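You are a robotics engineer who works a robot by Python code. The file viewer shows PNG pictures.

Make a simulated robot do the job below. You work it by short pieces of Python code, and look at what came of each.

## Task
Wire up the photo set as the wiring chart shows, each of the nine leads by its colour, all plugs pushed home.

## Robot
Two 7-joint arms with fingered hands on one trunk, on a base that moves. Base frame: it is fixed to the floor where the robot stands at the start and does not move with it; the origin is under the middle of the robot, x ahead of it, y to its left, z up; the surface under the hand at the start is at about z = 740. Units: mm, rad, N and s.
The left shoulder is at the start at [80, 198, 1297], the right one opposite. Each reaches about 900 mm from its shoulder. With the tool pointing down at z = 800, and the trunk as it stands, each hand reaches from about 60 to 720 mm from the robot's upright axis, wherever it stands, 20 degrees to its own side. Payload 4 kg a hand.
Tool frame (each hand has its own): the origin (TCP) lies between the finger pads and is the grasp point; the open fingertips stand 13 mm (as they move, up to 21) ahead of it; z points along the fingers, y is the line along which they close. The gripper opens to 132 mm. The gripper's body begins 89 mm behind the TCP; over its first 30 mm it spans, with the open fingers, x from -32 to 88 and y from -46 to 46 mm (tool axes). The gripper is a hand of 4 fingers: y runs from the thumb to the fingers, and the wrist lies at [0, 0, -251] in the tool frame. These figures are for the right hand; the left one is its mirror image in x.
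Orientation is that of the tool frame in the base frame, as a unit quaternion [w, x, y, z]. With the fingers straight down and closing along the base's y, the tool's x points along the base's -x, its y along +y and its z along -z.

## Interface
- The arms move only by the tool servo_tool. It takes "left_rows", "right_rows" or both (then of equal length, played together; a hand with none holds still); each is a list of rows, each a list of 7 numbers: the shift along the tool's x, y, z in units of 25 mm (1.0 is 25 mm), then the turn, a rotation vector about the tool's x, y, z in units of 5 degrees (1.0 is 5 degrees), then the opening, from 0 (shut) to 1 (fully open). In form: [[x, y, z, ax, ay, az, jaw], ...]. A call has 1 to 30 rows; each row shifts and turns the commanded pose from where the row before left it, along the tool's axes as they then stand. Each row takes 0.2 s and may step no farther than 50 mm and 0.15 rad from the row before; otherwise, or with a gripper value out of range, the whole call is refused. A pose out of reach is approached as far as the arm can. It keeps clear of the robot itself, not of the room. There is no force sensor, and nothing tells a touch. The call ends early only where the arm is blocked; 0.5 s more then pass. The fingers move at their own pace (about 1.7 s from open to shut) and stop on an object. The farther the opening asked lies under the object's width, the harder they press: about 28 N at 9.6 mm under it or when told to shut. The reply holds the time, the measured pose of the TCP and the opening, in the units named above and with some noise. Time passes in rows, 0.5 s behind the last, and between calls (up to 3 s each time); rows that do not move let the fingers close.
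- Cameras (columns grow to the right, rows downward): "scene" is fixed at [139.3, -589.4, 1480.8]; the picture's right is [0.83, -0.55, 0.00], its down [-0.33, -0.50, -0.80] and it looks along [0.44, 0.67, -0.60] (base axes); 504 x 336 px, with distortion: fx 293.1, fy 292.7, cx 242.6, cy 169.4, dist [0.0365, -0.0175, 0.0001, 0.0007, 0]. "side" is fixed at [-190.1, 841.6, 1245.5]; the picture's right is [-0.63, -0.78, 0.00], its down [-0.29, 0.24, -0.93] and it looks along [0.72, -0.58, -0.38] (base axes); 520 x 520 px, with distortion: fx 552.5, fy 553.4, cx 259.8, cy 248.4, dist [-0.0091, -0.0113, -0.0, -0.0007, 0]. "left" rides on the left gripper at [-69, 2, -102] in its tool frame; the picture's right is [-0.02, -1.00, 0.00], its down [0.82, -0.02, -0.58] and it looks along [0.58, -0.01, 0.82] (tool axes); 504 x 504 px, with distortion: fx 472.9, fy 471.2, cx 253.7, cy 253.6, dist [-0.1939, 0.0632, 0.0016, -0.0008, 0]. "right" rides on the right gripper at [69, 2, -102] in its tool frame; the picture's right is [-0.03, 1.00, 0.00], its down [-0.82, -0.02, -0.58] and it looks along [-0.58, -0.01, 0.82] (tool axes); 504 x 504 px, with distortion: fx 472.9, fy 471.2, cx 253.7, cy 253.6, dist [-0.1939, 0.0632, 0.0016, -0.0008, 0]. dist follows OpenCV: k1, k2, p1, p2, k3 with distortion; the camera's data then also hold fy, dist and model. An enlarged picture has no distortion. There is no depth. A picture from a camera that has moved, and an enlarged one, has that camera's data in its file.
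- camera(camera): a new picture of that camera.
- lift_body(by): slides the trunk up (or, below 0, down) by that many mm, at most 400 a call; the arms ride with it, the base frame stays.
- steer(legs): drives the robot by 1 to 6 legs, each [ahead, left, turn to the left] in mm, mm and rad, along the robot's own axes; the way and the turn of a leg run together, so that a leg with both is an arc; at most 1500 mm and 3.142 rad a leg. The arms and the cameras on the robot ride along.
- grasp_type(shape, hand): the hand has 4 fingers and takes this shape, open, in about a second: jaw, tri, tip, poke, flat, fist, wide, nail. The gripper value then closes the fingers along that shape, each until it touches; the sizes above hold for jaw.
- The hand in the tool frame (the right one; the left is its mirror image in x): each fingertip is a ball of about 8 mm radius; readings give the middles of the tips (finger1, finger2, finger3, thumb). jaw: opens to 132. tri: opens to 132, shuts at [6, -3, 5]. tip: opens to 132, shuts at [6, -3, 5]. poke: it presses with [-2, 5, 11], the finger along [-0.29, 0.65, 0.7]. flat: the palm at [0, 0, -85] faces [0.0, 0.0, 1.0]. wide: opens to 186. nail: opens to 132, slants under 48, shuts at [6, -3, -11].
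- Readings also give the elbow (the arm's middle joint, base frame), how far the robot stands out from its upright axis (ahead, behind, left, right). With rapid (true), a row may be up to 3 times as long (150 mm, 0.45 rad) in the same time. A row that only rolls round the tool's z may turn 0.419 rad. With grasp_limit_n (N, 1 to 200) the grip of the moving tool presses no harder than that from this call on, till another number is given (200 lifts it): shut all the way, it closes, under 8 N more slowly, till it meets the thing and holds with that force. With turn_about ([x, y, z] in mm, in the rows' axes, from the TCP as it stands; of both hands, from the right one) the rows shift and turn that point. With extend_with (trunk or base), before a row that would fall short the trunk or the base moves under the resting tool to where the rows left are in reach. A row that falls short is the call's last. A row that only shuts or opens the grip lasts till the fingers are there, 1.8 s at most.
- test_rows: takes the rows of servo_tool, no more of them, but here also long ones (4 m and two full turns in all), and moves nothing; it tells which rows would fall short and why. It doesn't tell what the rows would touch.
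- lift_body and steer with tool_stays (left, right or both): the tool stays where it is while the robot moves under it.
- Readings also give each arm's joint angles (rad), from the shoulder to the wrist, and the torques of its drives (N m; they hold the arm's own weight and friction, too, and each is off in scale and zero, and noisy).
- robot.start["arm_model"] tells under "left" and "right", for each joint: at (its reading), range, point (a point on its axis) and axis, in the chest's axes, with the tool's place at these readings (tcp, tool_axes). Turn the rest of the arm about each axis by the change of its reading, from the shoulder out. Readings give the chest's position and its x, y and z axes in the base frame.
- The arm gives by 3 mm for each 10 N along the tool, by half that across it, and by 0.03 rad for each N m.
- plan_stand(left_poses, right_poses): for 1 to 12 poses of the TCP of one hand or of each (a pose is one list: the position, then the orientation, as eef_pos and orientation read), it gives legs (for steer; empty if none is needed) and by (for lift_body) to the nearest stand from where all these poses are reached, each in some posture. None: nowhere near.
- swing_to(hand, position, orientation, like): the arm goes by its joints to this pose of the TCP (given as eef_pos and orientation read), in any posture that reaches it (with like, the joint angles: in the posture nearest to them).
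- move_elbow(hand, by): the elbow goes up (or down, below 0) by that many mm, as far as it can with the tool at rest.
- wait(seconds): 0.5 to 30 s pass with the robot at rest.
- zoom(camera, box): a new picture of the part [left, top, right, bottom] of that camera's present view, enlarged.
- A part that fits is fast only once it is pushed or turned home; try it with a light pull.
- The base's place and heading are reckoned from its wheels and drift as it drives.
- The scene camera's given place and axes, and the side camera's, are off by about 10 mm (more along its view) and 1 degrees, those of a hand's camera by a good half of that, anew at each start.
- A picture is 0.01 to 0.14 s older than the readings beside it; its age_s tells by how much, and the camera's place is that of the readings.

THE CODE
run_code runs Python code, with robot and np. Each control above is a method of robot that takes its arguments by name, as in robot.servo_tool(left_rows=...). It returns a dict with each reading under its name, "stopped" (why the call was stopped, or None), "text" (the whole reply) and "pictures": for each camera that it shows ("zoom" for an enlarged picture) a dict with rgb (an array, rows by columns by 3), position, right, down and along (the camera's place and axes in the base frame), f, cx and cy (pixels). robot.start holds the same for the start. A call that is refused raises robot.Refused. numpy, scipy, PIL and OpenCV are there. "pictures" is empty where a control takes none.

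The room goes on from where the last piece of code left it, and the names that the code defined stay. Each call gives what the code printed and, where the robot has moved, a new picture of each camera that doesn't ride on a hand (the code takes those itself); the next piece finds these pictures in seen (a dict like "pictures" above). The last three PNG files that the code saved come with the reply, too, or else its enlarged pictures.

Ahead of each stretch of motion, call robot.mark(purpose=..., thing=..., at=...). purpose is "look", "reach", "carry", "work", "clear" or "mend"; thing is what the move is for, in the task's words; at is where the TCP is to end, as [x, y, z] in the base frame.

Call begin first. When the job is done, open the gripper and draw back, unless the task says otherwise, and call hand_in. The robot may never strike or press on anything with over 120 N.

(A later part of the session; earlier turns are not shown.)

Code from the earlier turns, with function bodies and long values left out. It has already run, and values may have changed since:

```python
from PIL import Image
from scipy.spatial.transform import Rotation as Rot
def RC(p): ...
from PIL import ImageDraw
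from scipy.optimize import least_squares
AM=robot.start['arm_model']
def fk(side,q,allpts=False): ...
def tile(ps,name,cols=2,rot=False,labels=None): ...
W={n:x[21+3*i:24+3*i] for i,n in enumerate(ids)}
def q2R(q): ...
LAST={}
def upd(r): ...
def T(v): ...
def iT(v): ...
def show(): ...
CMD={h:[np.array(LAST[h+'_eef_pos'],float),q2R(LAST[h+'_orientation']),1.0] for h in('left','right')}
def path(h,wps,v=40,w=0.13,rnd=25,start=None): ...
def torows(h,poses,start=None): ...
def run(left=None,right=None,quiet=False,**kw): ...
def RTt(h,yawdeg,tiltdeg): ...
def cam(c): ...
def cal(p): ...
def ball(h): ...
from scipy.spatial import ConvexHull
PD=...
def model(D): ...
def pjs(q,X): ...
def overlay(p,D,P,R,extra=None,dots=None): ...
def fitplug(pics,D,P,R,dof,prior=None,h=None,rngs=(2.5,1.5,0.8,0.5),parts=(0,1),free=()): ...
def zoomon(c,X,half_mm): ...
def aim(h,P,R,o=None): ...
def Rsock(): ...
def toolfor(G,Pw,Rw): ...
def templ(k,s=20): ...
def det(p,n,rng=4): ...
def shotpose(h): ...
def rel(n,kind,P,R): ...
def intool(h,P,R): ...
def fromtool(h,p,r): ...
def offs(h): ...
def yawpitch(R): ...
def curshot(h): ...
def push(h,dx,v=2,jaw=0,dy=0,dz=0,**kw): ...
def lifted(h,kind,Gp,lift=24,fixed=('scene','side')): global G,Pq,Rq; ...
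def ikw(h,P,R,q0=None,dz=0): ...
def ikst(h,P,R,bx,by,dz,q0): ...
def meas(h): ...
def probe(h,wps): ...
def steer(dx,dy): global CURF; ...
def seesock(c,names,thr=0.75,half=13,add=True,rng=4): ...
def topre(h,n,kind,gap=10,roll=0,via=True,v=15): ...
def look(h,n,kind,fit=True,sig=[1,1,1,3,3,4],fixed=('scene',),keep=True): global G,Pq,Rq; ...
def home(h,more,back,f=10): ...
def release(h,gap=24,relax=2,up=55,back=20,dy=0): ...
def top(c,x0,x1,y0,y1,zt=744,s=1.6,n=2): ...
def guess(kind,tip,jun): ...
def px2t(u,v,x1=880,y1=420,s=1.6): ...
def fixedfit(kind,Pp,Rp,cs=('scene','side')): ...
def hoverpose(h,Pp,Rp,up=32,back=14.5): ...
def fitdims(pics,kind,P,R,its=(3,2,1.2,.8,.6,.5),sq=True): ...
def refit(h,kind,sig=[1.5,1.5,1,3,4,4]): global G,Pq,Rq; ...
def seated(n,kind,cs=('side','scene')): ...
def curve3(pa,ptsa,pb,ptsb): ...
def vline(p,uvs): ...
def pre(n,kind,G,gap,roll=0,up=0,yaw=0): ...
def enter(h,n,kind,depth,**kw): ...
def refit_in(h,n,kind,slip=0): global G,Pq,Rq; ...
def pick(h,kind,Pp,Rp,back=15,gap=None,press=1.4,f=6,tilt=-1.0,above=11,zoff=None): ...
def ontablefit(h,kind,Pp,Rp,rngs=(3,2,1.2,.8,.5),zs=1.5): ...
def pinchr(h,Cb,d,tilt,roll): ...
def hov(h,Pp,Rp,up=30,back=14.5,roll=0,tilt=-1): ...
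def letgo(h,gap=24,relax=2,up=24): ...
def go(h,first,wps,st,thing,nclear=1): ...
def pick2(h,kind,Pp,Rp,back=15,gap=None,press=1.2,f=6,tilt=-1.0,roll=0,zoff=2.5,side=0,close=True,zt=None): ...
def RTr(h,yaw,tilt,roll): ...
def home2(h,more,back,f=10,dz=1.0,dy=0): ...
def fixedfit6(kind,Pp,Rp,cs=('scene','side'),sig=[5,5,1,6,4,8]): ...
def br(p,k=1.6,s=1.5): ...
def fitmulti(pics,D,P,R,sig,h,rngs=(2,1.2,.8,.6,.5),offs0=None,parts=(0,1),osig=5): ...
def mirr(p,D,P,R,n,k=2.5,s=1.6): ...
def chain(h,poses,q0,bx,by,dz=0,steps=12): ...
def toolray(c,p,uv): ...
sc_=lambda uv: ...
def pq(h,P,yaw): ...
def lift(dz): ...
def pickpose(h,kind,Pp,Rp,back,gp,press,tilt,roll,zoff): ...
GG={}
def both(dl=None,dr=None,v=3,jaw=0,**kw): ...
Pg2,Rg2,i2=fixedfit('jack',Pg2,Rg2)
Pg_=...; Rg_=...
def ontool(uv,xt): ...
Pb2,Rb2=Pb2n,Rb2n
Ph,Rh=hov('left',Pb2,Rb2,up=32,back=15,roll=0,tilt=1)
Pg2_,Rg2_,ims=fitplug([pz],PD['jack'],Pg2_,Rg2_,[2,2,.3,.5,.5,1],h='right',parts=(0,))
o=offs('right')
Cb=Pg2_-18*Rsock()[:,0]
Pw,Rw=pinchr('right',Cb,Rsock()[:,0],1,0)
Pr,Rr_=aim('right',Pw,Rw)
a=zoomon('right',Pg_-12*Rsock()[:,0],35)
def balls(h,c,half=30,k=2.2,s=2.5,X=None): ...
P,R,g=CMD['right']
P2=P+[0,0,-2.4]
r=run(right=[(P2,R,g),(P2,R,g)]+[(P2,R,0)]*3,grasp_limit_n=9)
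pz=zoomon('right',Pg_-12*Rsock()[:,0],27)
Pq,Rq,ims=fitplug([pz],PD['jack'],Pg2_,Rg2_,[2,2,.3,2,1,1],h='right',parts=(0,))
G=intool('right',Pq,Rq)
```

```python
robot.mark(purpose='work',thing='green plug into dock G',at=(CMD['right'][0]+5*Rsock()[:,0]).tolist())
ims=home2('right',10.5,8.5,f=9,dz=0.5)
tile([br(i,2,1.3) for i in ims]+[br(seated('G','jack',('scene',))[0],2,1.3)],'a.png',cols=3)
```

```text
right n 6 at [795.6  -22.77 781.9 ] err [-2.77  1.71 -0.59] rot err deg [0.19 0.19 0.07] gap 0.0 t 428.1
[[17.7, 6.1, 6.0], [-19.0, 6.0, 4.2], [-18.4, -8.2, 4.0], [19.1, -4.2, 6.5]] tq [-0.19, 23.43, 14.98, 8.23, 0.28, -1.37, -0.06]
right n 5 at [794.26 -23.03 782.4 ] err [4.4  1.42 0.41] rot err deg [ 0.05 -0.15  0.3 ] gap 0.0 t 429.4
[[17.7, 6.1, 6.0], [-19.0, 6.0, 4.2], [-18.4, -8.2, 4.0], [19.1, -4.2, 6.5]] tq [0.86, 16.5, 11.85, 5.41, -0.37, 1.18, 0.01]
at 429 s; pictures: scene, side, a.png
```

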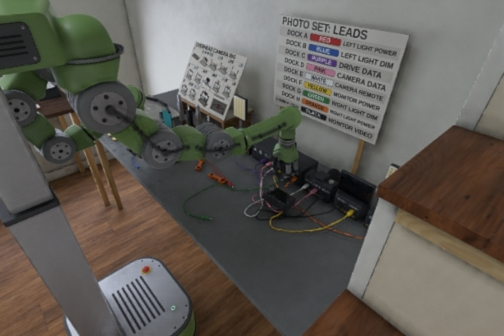

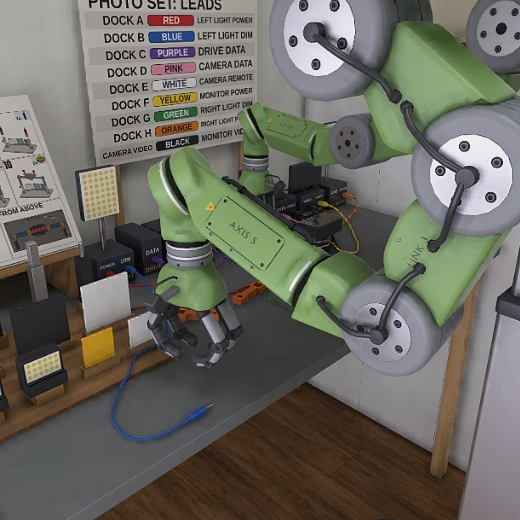

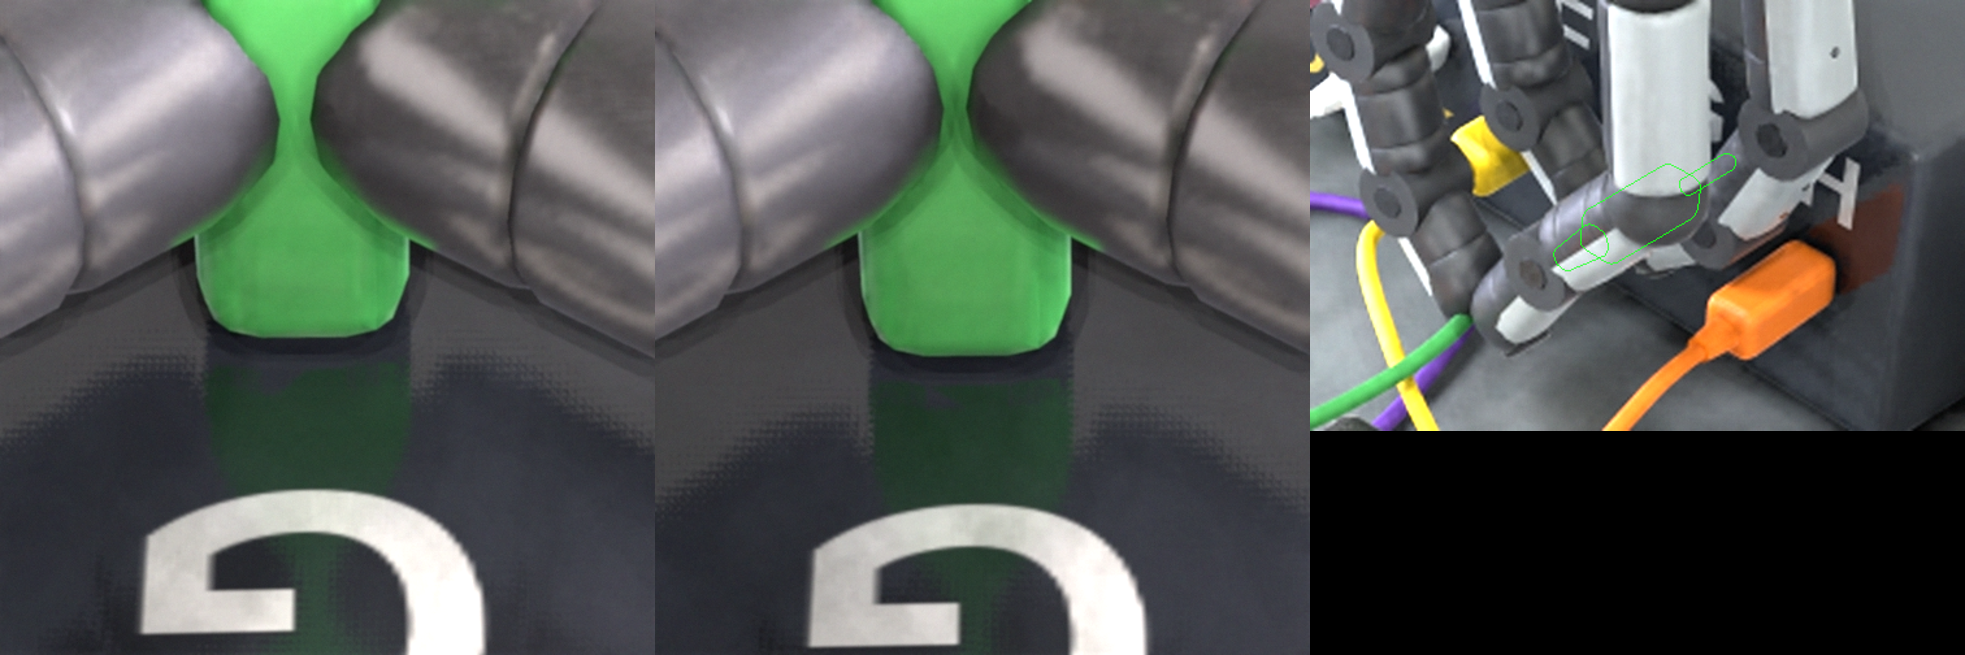

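```python
f1,w1,s1=letgo('right',gap=12.5,relax=3.5,up=22)
robot.mark(purpose='clear',thing='green plug in dock G',at=(w1[0][0]+[0,0,60]).tolist())
r=run(right=f1+path('right',w1,start=s1)); print(r['right_fingertips'])
a=zoomon('right',W['G']-12*Rsock()[:,0],30); b=zoomon('right',W['G']+17*Rsock()[:,1]*0-8*Rsock()[:,0],55)
r=lift(60)
L=path('left',[(Ph+[0,0,30],Rh,18/132,25),(Ph+[0,0,-30],Rh,18/132,14)])
print(robot.test_rows(left_rows=torows('left',L))['text'][:700])
tile([br(a,1.6,1),br(b,1.6,1),br(seated('G','jack',('scene',))[0],1.6,1)],'a.png',cols=3)
```

```text
right n 5 at [789.37 -24.51 805.  ] err [-0.61 -0.05  1.02] rot err deg [-0.05 -0.03  0.18] gap 12.3 t 430.9
[[18.3, 15.3, 4.6], [-18.1, 14.0, 5.7], [-17.9, -14.5, 6.5], [18.3, -14.4, 5.2]]
chest [117.3, 235.9, 1299.1] was 1240.0 stopped None err [array([ 0.86, -0.4 ,  0.6 ]), array([-0.41,  0.83, -0.18])]
left hand would fall short: row 7, 8, 9, 10 (row 7: the arm would meet the robot's body; short by 6.0 mm and 0.0 rad; the last pose is in reach with the trunk moved by -50.0 mm; with extend_with the robot looks for a place from which the rows are in reach)
left fingertips at the last pose, as now bent (base frame): [[329.0, 545.0, 750.0], [336.0, 510.0, 750.0], [369.0, 515.0, 750.0], [365.0, 550.0, 750.0]]
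at 432 s; pictures: scene, side, a.png
```

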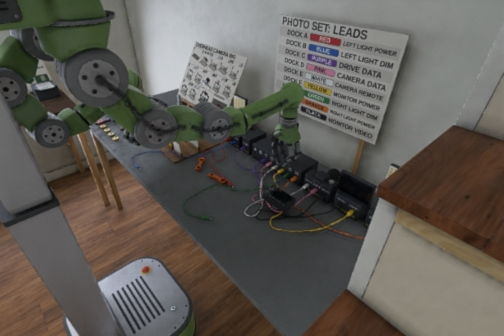

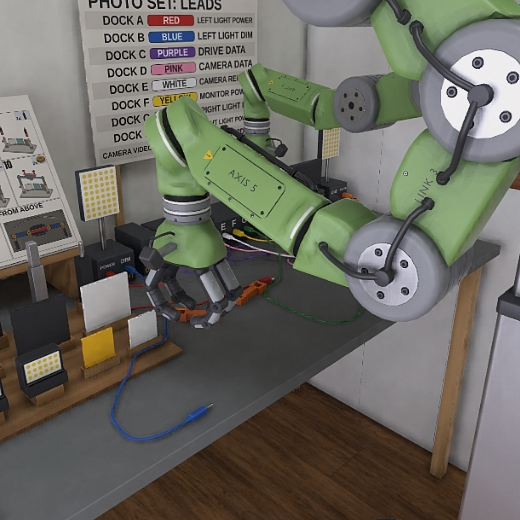

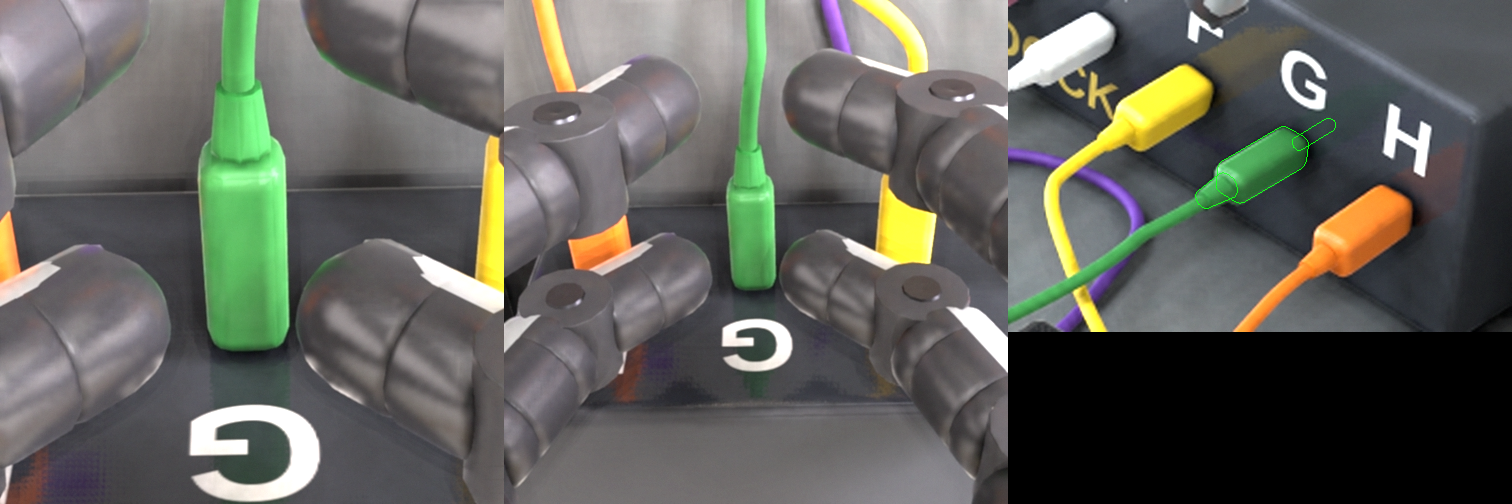

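```python
am=robot.start['arm_model']['left']; print(am)
show(); print(LAST['left_elbow'])
```

```text
{'at': [0.26162, -0.51662, 1.66278, 0.91595, 1.29154, -2.85815, 2.60072], 'range': [[-1.8675, 1.8675], [-1.15192, 2.16421], [-0.45379, 1.65806], [0.03491, 2.56563], [-2.86234, 2.86234], [-2.86234, 2.86234], [-3.00197, 3.00197]], 'point': [[77.5, 196.7, 100.4], [77.7, 196.7, 0.4], [-2.2, 175.4, -145.8], [160.1, 218.8, -181.8], [259.6, 245.5, -167.3], [436.1, 292.7, -69.1], [436.4, 292.9, -139.1]], 'axis': [[-0.0018, -0.0006, 1.0], [0.2587, -0.966, -0.0001], [0.2587, -0.966, -0.0001], [0.2587, -0.966, -0.0001], [-0.8508, -0.2278, -0.4735], [-0.7445, -0.4465, 0.4963], [-0.0038, -0.0023, 1.0]], 'slides': [False, False, False, False, False, False, False], 'tcp': [437.1, 293.3, -320.4], 'tool_axes': [[-1.0, 0.0007, -0.0038], [0.0007, 1.0, 0.0023], [0.0038, 0.0023, -1.0]]}
left [441.43 442.   866.9 ] x [ 0.27 -0.96  0.01] z [ 0.   -0.01 -1.  ] gap 19.8 q [ 0.11 -0.94  1.1   1.79  1.03 -2.54 -1.96]
right [789.57 -23.62 863.8 ] x [-1.    0.   -0.02] z [ 0.02  0.   -1.  ] gap 12.2 q [0.09 0.58 0.51 0.62 2.44 2.08 0.78]
t 432.2 stopped None base [114.3, 234.9, 0.114] chest [117.3, 235.9, 1299.1]
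[102.3, 424.7, 1037.7]
at 432 s; pictures: none, as the robot has not moved
```

```python
def chest2(P,R,dz=0,db=(0,0)):
    C=np.array(LAST['chest position'])+T([db[0],db[1],dz]); A=np.array(LAST['chest axes']).T
    return A.T@(P-C),A.T@R
def manifold(h,P,R,q2s,dz=0,db=(0,0),q0=None):
    Pc,Rc=chest2(P,R,dz,db); q=np.array(q0 if q0 is not None else LAST[h+'_joint angles']); m=AM[h]; lo,hi=np.array(m['range']).T
    for q2 in q2s:
        def f(x):
            qq=np.r_[x[0],q2,x[1:]]; p,r_=fk(h,qq); return np.r_[p-Pc,300*Rot.from_matrix(r_@Rc.T).as_rotvec()]
        idx=[0,2,3,4,5,6]; s=least_squares(f,np.clip(q[idx],lo[idx]+1e-3,hi[idx]-1e-3),bounds=(lo[idx],hi[idx])); qq=np.r_[s.x[0],q2,s.x[1:]]
        pts=fk(h,qq,True)[2]; print(qq.round(2),'res %.1f'%np.linalg.norm(s.fun),'j3',pts[2].round(0),'j4',pts[3].round(0))
        if np.linalg.norm(s.fun)<1: q=qq
q=np.array(LAST['left_joint angles']); print(fk('left',q,True)[2].round(0), chest2(np.array(LAST['left_elbow']),np.eye(3))[0])
print('now'); manifold('left',CMD['left'][0],CMD['left'][1],np.arange(-1.1,0,0.15))
print('pick'); manifold('left',Ph+[0,0,-30],Rh,np.arange(-1.1,0,0.15))
print('pick, base -80'); manifold('left',Ph+[0,0,-30],Rh,np.arange(-1.1,0.3,0.2),db=(-80,0))
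```

```text
[[  78.  197.  100.]
 [  78.  197.    0.]
 [ -57.  182.  -98.]
 [   4.  189. -259.]
 [ 107.  200. -256.]
 [ 299.  220. -180.]
 [ 299.  220. -250.]] [   7.39  189.25 -261.41]
now
[ 0.11 -1.1   1.31  1.65  0.89 -2.36 -2.1 ] res 0.0 j3 [-71. 180. -76.] j4 [  -1.  188. -233.]
[ 0.11 -0.95  1.11  1.78  1.01 -2.52 -1.98] res 0.0 j3 [-58. 182. -98.] j4 [   4.  189. -257.]
[ 0.11 -0.8   0.9   1.91  1.17 -2.71 -1.82] res 0.0 j3 [ -42.  184. -117.] j4 [  11.  190. -280.]
[ 0.11 -0.65  0.66  2.06  1.31 -2.86 -1.68] res 5.7 j3 [ -23.  186. -134.] j4 [  15.  190. -301.]
[ 0.11 -0.5   0.37  2.24  1.31 -2.86 -1.68] res 18.2 j3 [  -2.  188. -147.] j4 [  12.  190. -318.]
[ 0.11 -0.35  0.05  2.42  1.31 -2.86 -1.68] res 25.6 j3 [  21.  191. -157.] j4 [   7.  189. -329.]
[ 0.11 -0.2  -0.24  2.57  1.31 -2.86 -1.68] res 27.7 j3 [  45.  193. -164.] j4 [   6.  189. -332.]
[ 0.11 -0.05 -0.42  2.57  1.31 -2.86 -1.68] res 35.4 j3 [  70.  196. -167.] j4 [  26.  191. -334.]
pick
[ 0.37 -1.1   1.19  1.37  0.56 -1.77 -2.94] res 0.0 j3 [-62. 143. -76.] j4 [ -14.  161. -240.]
[ 0.37 -0.95  0.93  1.57  0.62 -1.88 -2.88] res 0.0 j3 [-49. 147. -98.] j4 [ -19.  159. -266.]
[ 0.37 -0.8   0.67  1.75  0.67 -1.99 -2.82] res 0.0 j3 [ -34.  153. -117.] j4 [ -21.  158. -288.]
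[ 0.37 -0.65  0.41  1.92  0.72 -2.07 -2.78] res 0.0 j3 [ -17.  160. -134.] j4 [ -21.  158. -305.]
[ 0.37 -0.5   0.13  2.08  0.75 -2.13 -2.74] res 0.0 j3 [   3.  168. -147.] j4 [ -21.  158. -317.]
[ 0.37 -0.35 -0.15  2.23  0.77 -2.15 -2.73] res 0.0 j3 [  24.  176. -157.] j4 [ -21.  158. -322.]
[ 0.37 -0.2  -0.45  2.37  0.76 -2.14 -2.74] res 0.0 j3 [  47.  185. -164.] j4 [ -21.  158. -320.]
[ 0.37 -0.05 -0.45  2.27  0.89 -2.35 -2.6 ] res 37.0 j3 [  70.  194. -167.] j4 [  24.  176. -332.]
pick, base -80
[ 0.26 -1.1   1.66  0.78  0.48 -1.56 -2.92] res 14.5 j3 [-67. 158. -76.] j4 [  49.  189. -199.]
[ 0.26 -0.9   1.38  0.97  0.56 -1.75 -2.84] res 0.0 j3 [ -49.  163. -104.] j4 [  57.  191. -237.]
[ 0.26 -0.7   0.96  1.33  0.65 -1.95 -2.74] res 0.0 j3 [ -27.  169. -128.] j4 [  50.  189. -281.]
[ 0.26 -0.5   0.58  1.61  0.73 -2.1  -2.65] res 0.0 j3 [   0.  176. -147.] j4 [  48.  189. -312.]
[ 0.26 -0.3   0.2   1.86  0.79 -2.2  -2.59] res 0.0 j3 [  30.  184. -160.] j4 [  49.  189. -331.]
[ 0.26 -0.1  -0.19  2.07  0.82 -2.24 -2.57] res 0.0 j3 [  62.  192. -167.] j4 [  50.  189. -338.]
[ 0.26  0.1  -0.45  2.13  0.86 -2.3  -2.53] res 17.0 j3 [  94.  201. -167.] j4 [  71.  195. -337.]
at 432 s; pictures: none, as the robot has not moved
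```

```python
Pg2,Rg2,ims=fixedfit('jack',Pg2,Rg2)
Phr,Rhr=hov('right',Pg2,Rg2,up=32,back=15,roll=0,tilt=1)
robot.mark(purpose='reach',thing='free blue plug and free green plug',at=Phr.tolist())
r=upd(robot.grasp_type(shape='nail',hand='right')); CMD['right'][2]=1.0
r=steer(-75,0)
g=18/132
L=path('left',[(Ph+[0,0,30],Rh,g,25),(Ph,Rh,g,14)])
P0,R0,_=CMD['right']
Rr=path('right',[(T([520,25,835]),RTt('right',-40,1),g),(Phr+[0,0,22],Rhr,g,30),(Phr,Rhr,g,14)],start=(P0,R0,g))
print(robot.test_rows(left_rows=torows('left',L+path('left',[(Ph+[0,0,-32],Rh,g,12)],start=L[-1])))['text'][:300])
print(robot.test_rows(right_rows=torows('right',Rr+path('right',[(Phr+[0,0,-32],Rhr,g,12)],start=Rr[-1])))['text'][:300])
tile(ims,'a.png')
```

```text
fit d [-1.02  0.88 -0.    0.    0.    0.52] sd [0.15 0.23 0.01 0.01 0.01 0.89] n [101, 0] medres 0.91
plug [455.28  10.42 744.83] yaw -52.2 nosedown 0.0 roll -0.0
base [ 58.29 221.7 ] heading 0.115 stopped None err [array([-0.18, -0.26,  1.3 ]), array([ 0.37, -1.44,  2.42])]
every row is in reach
left fingertips at the last pose, as now bent (base frame): [[333.0, 545.0, 748.0], [338.0, 509.0, 748.0], [372.0, 514.0, 748.0], [368.0, 550.0, 748.0]]
every row is in reach
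right fingertips at the last pose, as now bent (base frame): [[473.0, 146.0, 747.0], [498.0, 120.0, 748.0], [392.0, 18.0, 747.0], [366.0, 43.0, 747.0]]
at 435 s; pictures: scene, side, a.png
```

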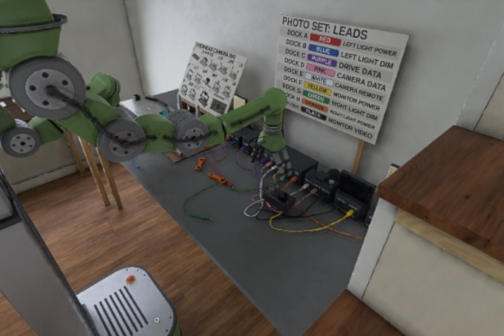

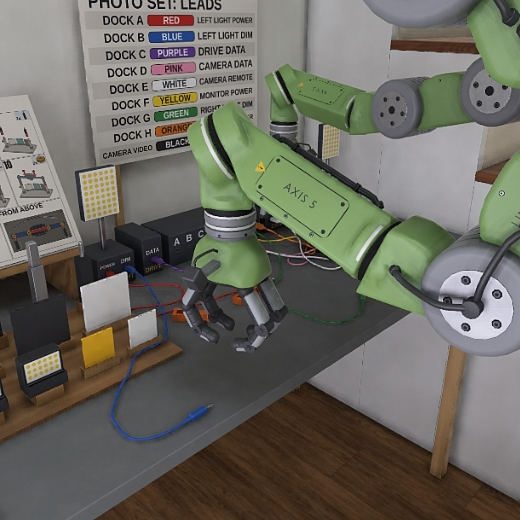

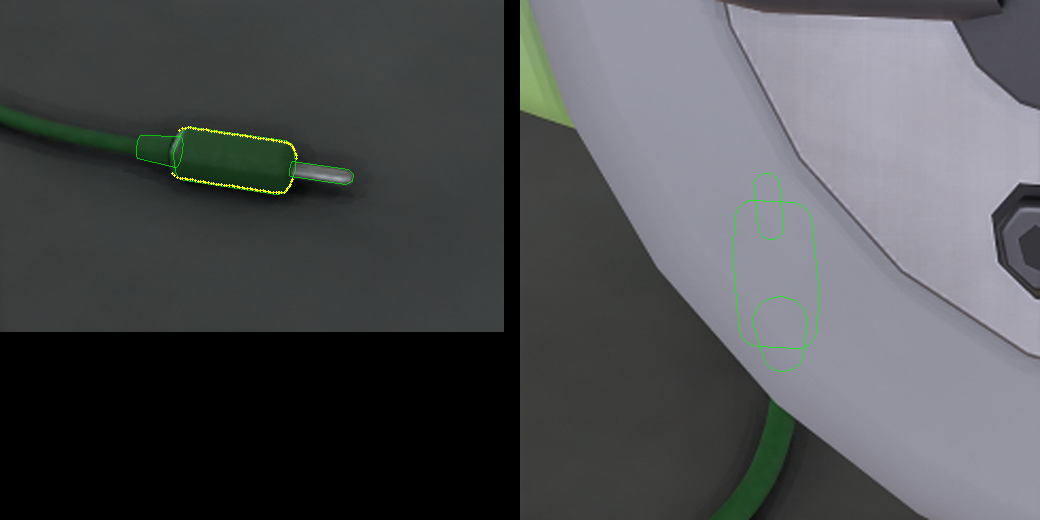

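```python
r=run(left=L,right=Rr); print(r['text'].count('out of reach'),r['left_fingertips'],r['right_fingertips']); show()
Pb2n,Rb2n,im1=ontablefit('left','jack',Pb2,Rb2,rngs=(6,4,3,2,1.2,.8,.5))
Pg2n,Rg2n,im2=ontablefit('right','jack',Pg2,Rg2,rngs=(6,4,3,2,1.2,.8,.5))
tile([cam('left')]+im1+[balls('left','side',40,1.3,1),cam('right')]+im2+[balls('right','scene',40,1.3,1)],'a.png',cols=3)
```

```text
STOPPED stopped in row 2 (left hand): the arm was blocked (arm near the robot's body); the commanded pose is now the measured one t: 436.0
left_eef_pos: [314.1, 480.7, 865.9]
left_orientation: [0.004, 0.826, -0.563, 0.003]
left_finger_gap: 19.8
left_shape: nail
left_fingertips: [[-18.4, 16.1, -11.0], [19.0, 16.6, -10.2], [17.2, -16.8, -11.1], [-18.4, -17.2, -10.8]]
left_joint angles: [0.113, -0.915, 1.063, 1.815, 1.054, -2.574, -1.948]
left_joint torques: [0.11, 1.6, 13.02, 8.05, 0.12, -0.04, 0.19]
left_elbow: [24.0, 414.6, 1033.0]
right_eef_pos: [706.9, 52.2, 864.4]
right_orientation: [0.009, -0.047, 0.999, 0.002]
right_finger_gap: 105.4
right_shape: nail
right_fingertips: [[18.3, 55.8, 5.2], [-18.3, 55.6, 5.0], [-17.9,
left n 12 at [364.19 443.96 865.9 ] err [-40.32 -44.93  97.81] rot err deg [ 0.42  0.25 12.95] gap 19.8 t 436.0
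right n 12 at [708.4  -24.46 864.4 ] err [273.28 -61.11  80.01] rot err deg [ 0.15 -0.12 51.65] gap 105.4 t 436.0
0 [[-18.4, 16.1, -11.0], [19.0, 16.6, -10.2], [17.2, -16.8, -11.1], [-18.4, -17.2, -10.8]] [[18.3, 55.8, 5.2], [-18.3, 55.6, 5.0], [-17.9, -54.8, 4.7], [18.1, -58.0, 6.5]]
left [364.19 443.96 865.9 ] x [ 0.26 -0.96  0.01] z [-0.   -0.01 -1.  ] gap 19.8 q [ 0.11 -0.92  1.06  1.81  1.05 -2.57 -1.95]
right [708.4  -24.46 864.4 ] x [-1.    0.01 -0.02] z [ 0.02  0.   -1.  ] gap 105.4 q [0.09 0.55 0.56 0.61 2.44 2.09 0.79]
t 436.0 stopped stopped in row 2 (left hand): the arm was blocked (arm near the robot's body); the commanded pose is now the measured one base [34.4, 226.7, 0.115] chest [39.9, 227.2, 1296.8]
fit d [-0.67 -1.04 -0.    0.    0.   -0.  ] sd [0.07 0.03 0.01 0.01 0.01 0.13] n [230] medres 0.36
fit d [ 0.42  0.48 -1.74  0.    0.   -0.01] sd [0.21 0.24 0.85 0.01 0.01 0.12] n [229] medres 0.14
plug [405.24 456.35 743.09] yaw -87.5 nosedown 0.0 roll 0.0 bench seems at 738.1
Traceback (most recent call last):
  File "code104", line 4, in ontablefit
    Pp,Rp,ims=fitplug([pz],PD[kind],Pp,Rp,[5,5,.01,.01,.01,6],h=h,rngs=rngs)
              ~~~~~~~^^^^^^^^^^^^^^^^^^^^^^^^^^^^^^^^^^^^^^^^^^^^^^^^^^^^^^^
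  File "code35", line 83, in fitplug
    s=least_squares(g,x/sg); x=s.x*sg
  File "code35", line 82, in g
    r=f(y); return np.r_[np.sign(r)*np.sqrt(np.log1p(r**2))*0.7,y]
  File "code35", line 80, in f
    return np.concatenate(r)
           ~~~~~~~~~~~~~~^^^
ValueError: need at least one array to concatenate
at 437 s; pictures: scene, side, 1525_zoom.png, 1527_zoom.png
```

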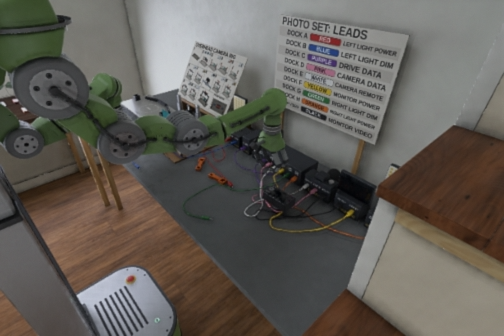

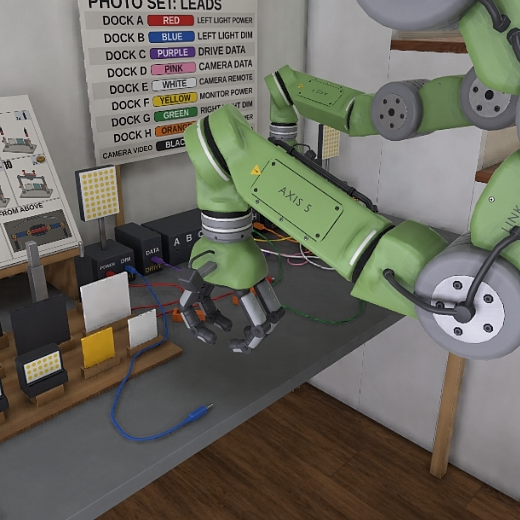

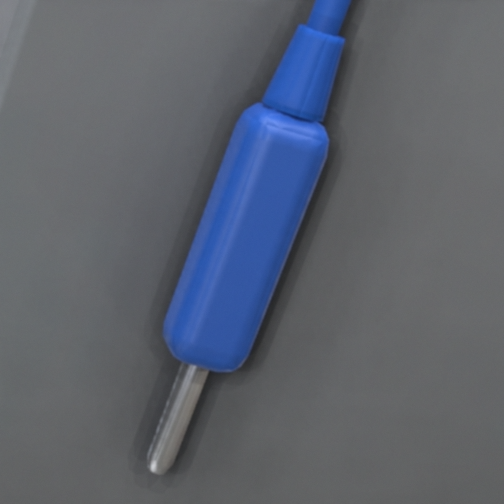

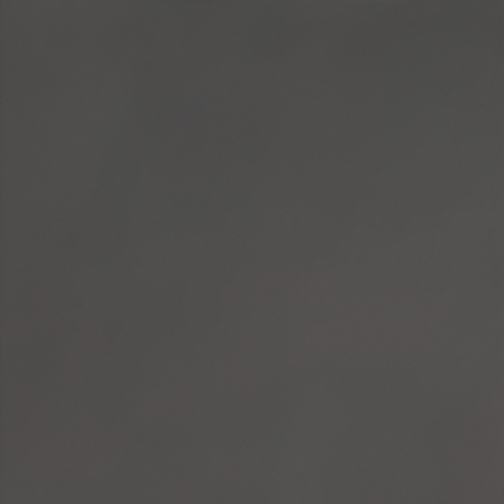

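```python
def resync(hs=('left','right')):
    for h in hs: CMD[h]=[np.array(LAST[h+'_eef_pos']),q2R(LAST[h+'_orientation']),CMD[h][2]]
resync()
Pb2,Rb2=Pb2n.copy(),Rb2n; Pb2[2]=745
Ph,Rh=hov('left',Pb2,Rb2,up=32,back=15,roll=0,tilt=1)
g=18/132; P0,R0,_=CMD['left']
L=path('left',[(P0+T([48,-2,-8]),R0,g,22),(Ph+T([6,-4,34]),Rh,g,25),(Ph,Rh,g,14)])
P0,R0,_=CMD['right']
Rr=path('right',[(T([520,25,835]),RTt('right',-40,1),g),(Phr+[0,0,22],Rhr,g,30),(Phr,Rhr,g,14)],start=(P0,R0,g))
print(robot.test_rows(left_rows=torows('left',L+path('left',[(Ph+[0,0,-32],Rh,g,12)],start=L[-1])))['text'][:300])
r=run(left=L,right=Rr); print(r['text'].count('out of reach'),r['left_fingertips'],r['right_fingertips']); show()
```

```text
every row is in reach
left fingertips at the last pose, as now bent (base frame): [[330.0, 545.0, 746.0], [336.0, 509.0, 747.0], [369.0, 514.0, 747.0], [365.0, 550.0, 746.0]]
left n 12 at [405.28 487.98 767.3 ] err [ 1.34 -1.15 -0.79] rot err deg [-0.06 -0.    0.28] gap 19.8 t 440.8
right n 12 at [435.5   36.57 783.4 ] err [ 0.37 -0.08 -0.99] rot err deg [-0.06  0.04  0.11] gap 18.1 t 440.8
0 [[-18.4, 16.1, -11.0], [19.0, 16.6, -10.2], [17.2, -16.8, -11.1], [-18.4, -17.2, -10.8]] [[18.5, 17.9, -10.6], [-17.3, 16.3, -10.5], [-18.5, -17.2, -10.9], [17.3, -16.4, -10.3]]
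left [405.28 487.98 767.3 ] x [ 0.04 -1.    0.02] z [ 0.   -0.02 -1.  ] gap 19.8 q [ 0.26 -0.55  0.66  1.67  0.82 -2.24 -2.57]
right [435.5   36.57 783.4 ] x [-0.61  0.79 -0.02] z [ 0.01 -0.01 -1.  ] gap 18.1 q [-0.05 -0.53  0.73  1.61  2.3   2.28  1.71]
t 440.8 stopped None base [34.4, 226.7, 0.115] chest [39.3, 226.8, 1297.5]
at 441 s; pictures: scene, side
```

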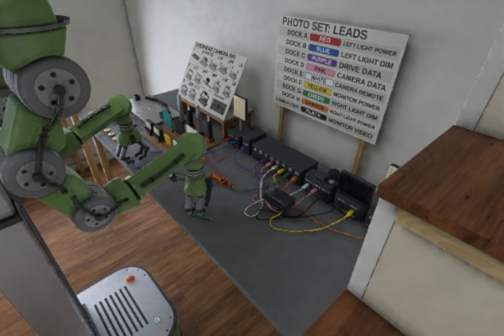

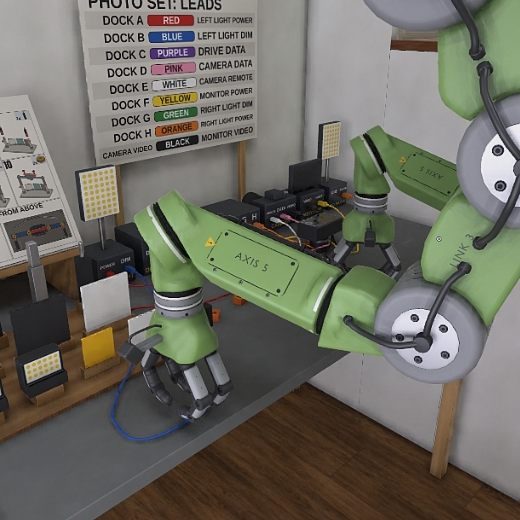

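```python
Pb2n,Rb2n,im1=ontablefit('left','jack',Pb2,Rb2,rngs=(5,3,2,1.2,.8,.5))
Pg2n,Rg2n,im2=ontablefit('right','jack',Pg2,Rg2,rngs=(6,4,3,2,1.2,.8,.5))
tile([cam('left')]+im1+[balls('left','side',40,1.3,1),cam('right')]+im2+[balls('right','scene',40,1.3,1)],'a.png',cols=3)
```

```text
fit d [0.74 0.29 0.   0.   0.   0.11] sd [0.11 0.04 0.01 0.01 0.01 0.17] n [145] medres 0.24
fit d [-0.89 -0.06  1.06 -0.    0.   -0.06] sd [0.44 0.05 0.54 0.01 0.01 0.17] n [142] medres 0.13
plug [405.46 456.52 745.89] yaw -87.5 nosedown 0.0 roll 0.0 bench seems at 740.9
fit d [ 1.76 -2.13  0.    0.   -0.   -0.32] sd [0.1  0.03 0.01 0.01 0.01 0.15] n [167] medres 0.17
fit d [-0.99  0.05  1.29 -0.   -0.   -0.02] sd [0.51 0.04 0.68 0.01 0.01 0.15] n [168] medres 0.12
plug [454.1    8.54 746.12] yaw -52.6 nosedown 0.0 roll 0.0 bench seems at 741.1
at 441 s; pictures: a.png
```

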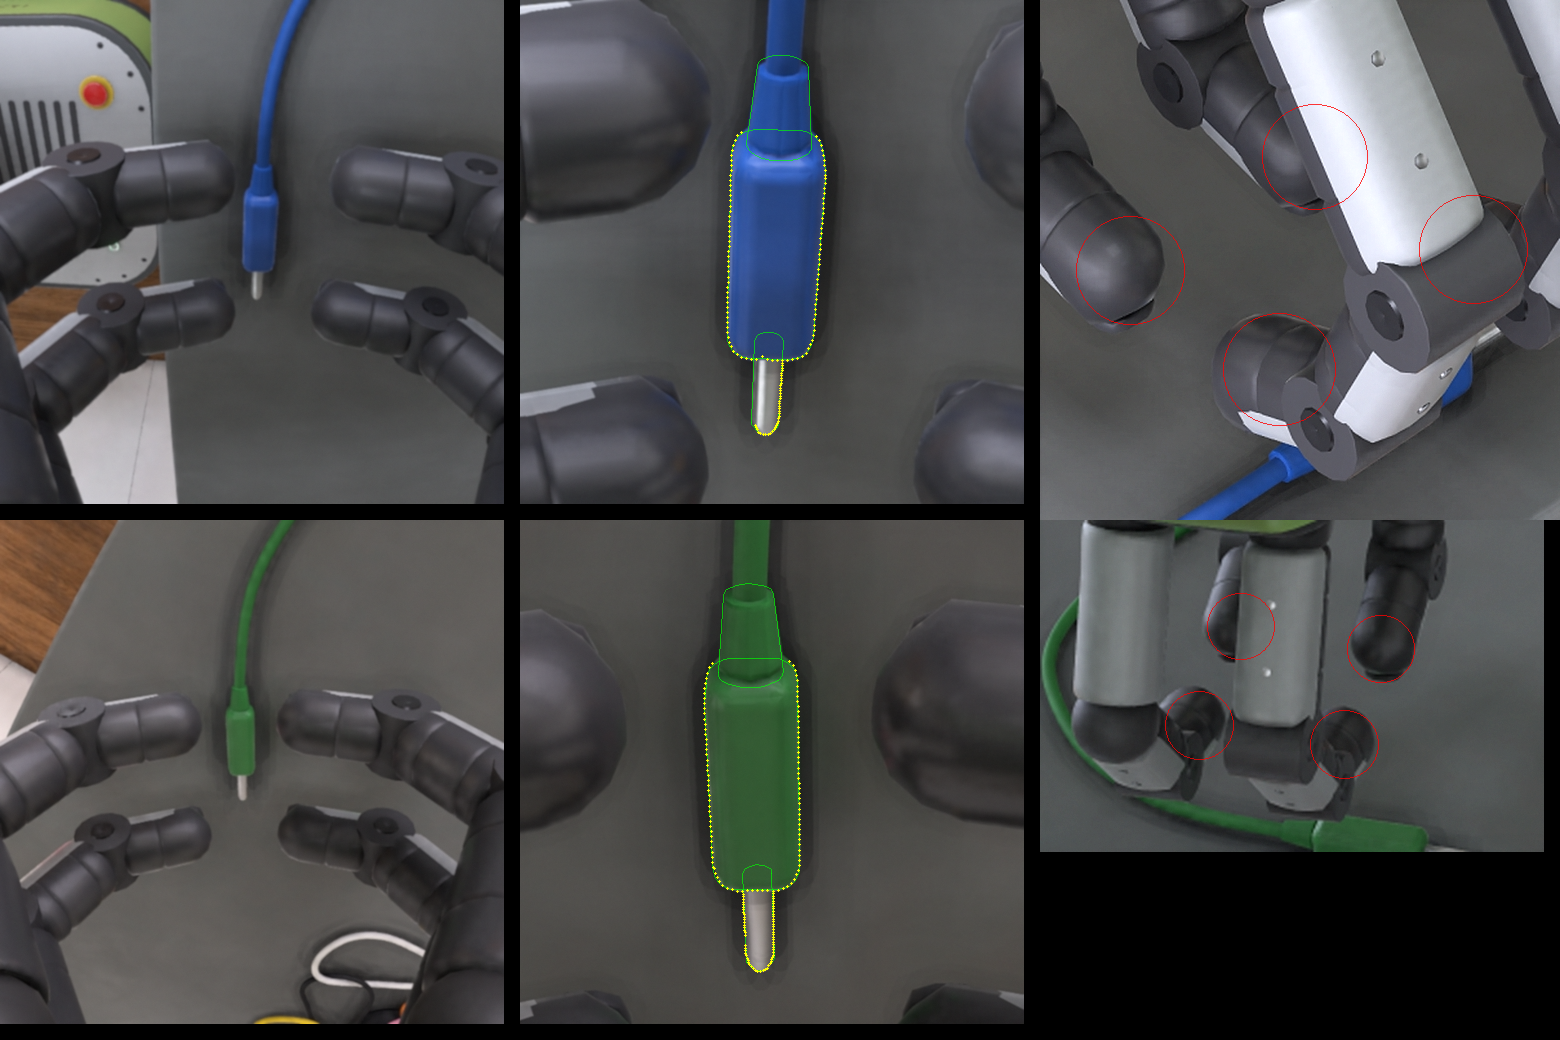

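```python
Pb2,Rb2,Pg2,Rg2=Pb2n,Rb2n,Pg2n,Rg2n
zl=offs('left')[0][2]-0.3; zr=offs('right')[0][2]-0.3; print(zl,zr)
L,GpL,PwL=pickpose('left','jack',Pb2,Rb2,16,18,1.2,1,0,zl)
Rr,GpR,PwR=pickpose('right','jack',Pg2,Rg2,16,18,1.2,1,0,zr)
robot.mark(purpose='reach',thing='free blue plug and free green plug',at=PwL.tolist())
r=run(left=L,right=Rr,grasp_limit_n=6)
for h in CMD: print(h,r[h+'_fingertips'],r[h+'_joint torques'],'ball',iT(ball(h)))
tile([overlay(zoomon('left',Pb2-20*Rb2[:,0],36),PD['jack'],Pb2,Rb2),overlay(zoomon('right',Pg2-20*Rg2[:,0],36),PD['jack'],Pg2,Rg2),balls('left','side',35,1.3,1),balls('right','scene',35,1.3,1)],'a.png',cols=2)
```

```text
-1.0876234203148443 -1.2851408513640081
left n 7 at [402.25 494.34 737.9 ] err [ 1.02 -0.1   0.6 ] rot err deg [-0.11  0.15 -0.13] gap 19.8 t 442.5
right n 7 at [431.86  38.28 737.7 ] err [ 0.77 -0.23  0.2 ] rot err deg [-0.15  0.22  0.27] gap 18.1 t 442.5
left [[-18.4, 16.1, -11.0], [19.0, 16.6, -10.2], [17.2, -16.8, -11.1], [-18.4, -17.2, -10.8]] [-0.28, 3.09, 11.93, 8.77, 0.02, 0.14, 0.17] ball [404.49 473.43 748.88]
right [[18.5, 17.9, -10.6], [-17.3, 16.3, -10.5], [-18.5, -17.2, -10.9], [17.3, -16.4, -10.3]] [0.56, 4.78, 8.24, 6.27, 0.02, -0.08, -0.03] ball [444.48  20.97 748.7 ]
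at 442 s; pictures: scene, side, a.png
```

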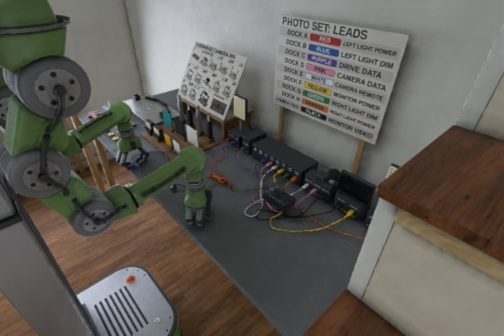

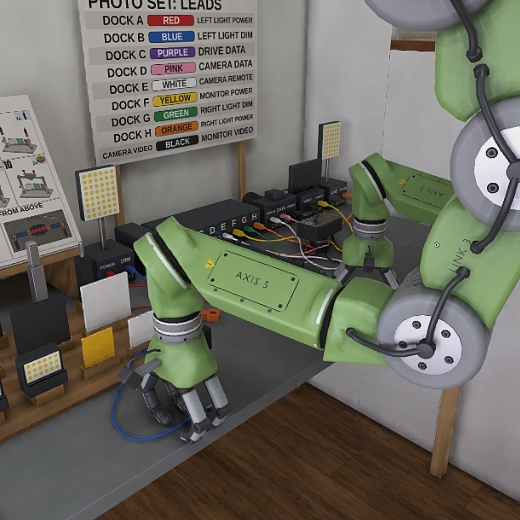

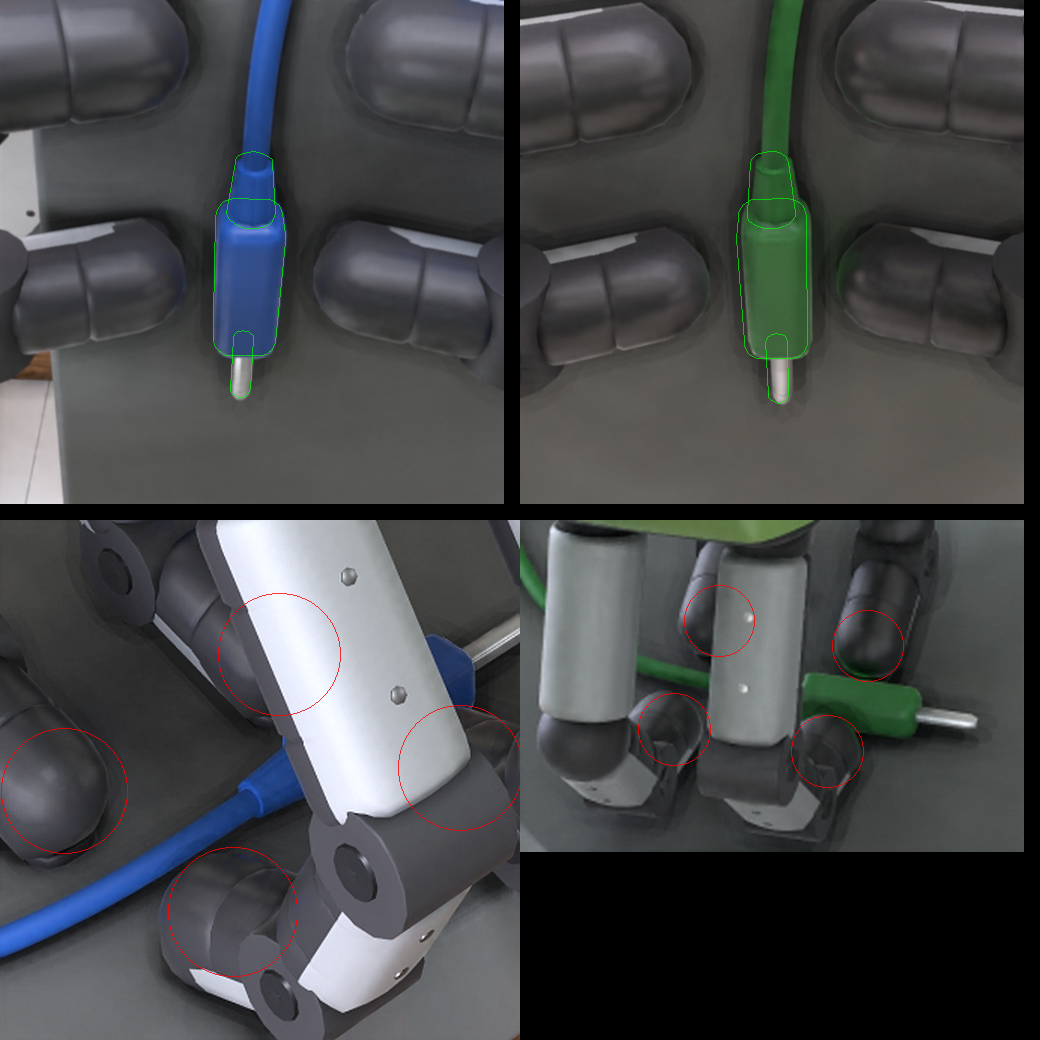

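```python
d={}
for h in CMD:
    P,R,g=CMD[h]; P=P+[0,0,-1.4]; d[h]=[(P,R,g)]+[(P,R,0)]*4
r=run(**d,grasp_limit_n=6)
for h in CMD: print(h,r[h+'_fingertips'],r[h+'_joint torques'],'ball',iT(ball(h)))
a=[zoomon('left',Pb2-20*Rb2[:,0],36),zoomon('right',Pg2-20*Rg2[:,0],36)]
robot.mark(purpose='carry',thing='blue plug to dock B and green plug to right light DIM',at=(CMD['left'][0]+[0,0,26]).tolist())
r=run(**{h:path(h,[(CMD[h][0]+[0,0,26],CMD[h][1],0)],v=8) for h in CMD})
ims=[]
for h,Gp in(('left',GpL),('right',GpR)):
    print(r[h+'_fingertips'])
    Pq,Rq=fromtool(h,*Gp); pz=zoomon(h,Pq-12*Rq[:,0],27)
    Pq,Rq,im=fitplug([pz],PD['jack'],Pq,Rq,[1.5,1.5,1,3,4,4],h=h,rngs=(2.5,1.5,0.8,0.5,0.5)); GG[h]=intool(h,Pq,Rq); ims+=im+[overlay(zoomon('side' if h=='left' else 'scene',Pq-12*Rq[:,0],40),PD['jack'],Pq,Rq)]
    print('in tool',GG[h][0],'expected',Gp[0],'turn',np.degrees(Rot.from_matrix(Gp[1].T@GG[h][1]).as_rotvec()))
tile([a[0]]+ims[:2]+[a[1]]+ims[2:],'a.png',cols=3)
```

```text
left n 5 at [402.68 493.69 737.1 ] err [ 1.46 -0.76  1.2 ] rot err deg [ 0.04 -0.18 -0.13] gap 1.6 t 443.9
right n 5 at [431.94  38.97 737.7 ] err [0.84 0.46 1.6 ] rot err deg [0.05 0.11 0.12] gap 1.1 t 443.9
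left [[-18.0, 6.1, -10.7], [18.0, 12.7, -11.2], [18.2, -11.8, -11.1], [-17.9, -8.3, -10.1]] [-0.69, 1.72, 9.59, 6.59, 0.02, 0.02, 0.21] ball [404.31 472.74 748.53]
right [[17.9, 6.8, -9.2], [-17.9, 12.0, -11.5], [-17.5, -12.1, -10.8], [18.2, -7.7, -9.9]] [0.35, 3.1, 6.68, 4.75, 0.07, 0.08, -0.02] ball [444.69  22.   749.12]
left n 5 at [402.93 494.07 762.1 ] err [ 1.7  -0.38  0.2 ] rot err deg [-0.03 -0.1  -0.13] gap 2.0 t 445.7
right n 5 at [431.48  39.42 762.3 ] err [0.39 0.91 0.2 ] rot err deg [-0.11  0.07  0.12] gap 1.0 t 445.7
[[-17.8, 6.1, -11.1], [17.1, 11.0, -10.7], [17.5, -9.8, -10.8], [-18.1, -7.2, -11.0]]
fit d [ 1.41 -0.14  1.26  1.59  1.06 -0.33] sd [0.69 0.08 0.65 1.86 0.95 0.26] n [70] medres 0.37
in tool [35.35  0.14 -8.23] expected [33.92  0.   -6.99] turn [ 1.59  1.06 -0.33]
[[17.8, 6.2, -11.0], [-17.7, 10.1, -10.6], [-18.4, -11.0, -11.2], [18.2, -7.7, -9.9]]
fit d [ 0.1  -0.41  1.4  -0.06 -1.99  1.43] sd [0.65 0.05 0.57 1.73 0.69 0.2 ] n [108] medres 0.31
in tool [-34.04  -0.41  -8.39] expected [-33.92  -0.    -6.99] turn [-0.06 -1.99  1.43]
at 447 s; pictures: scene, side, a.png
```

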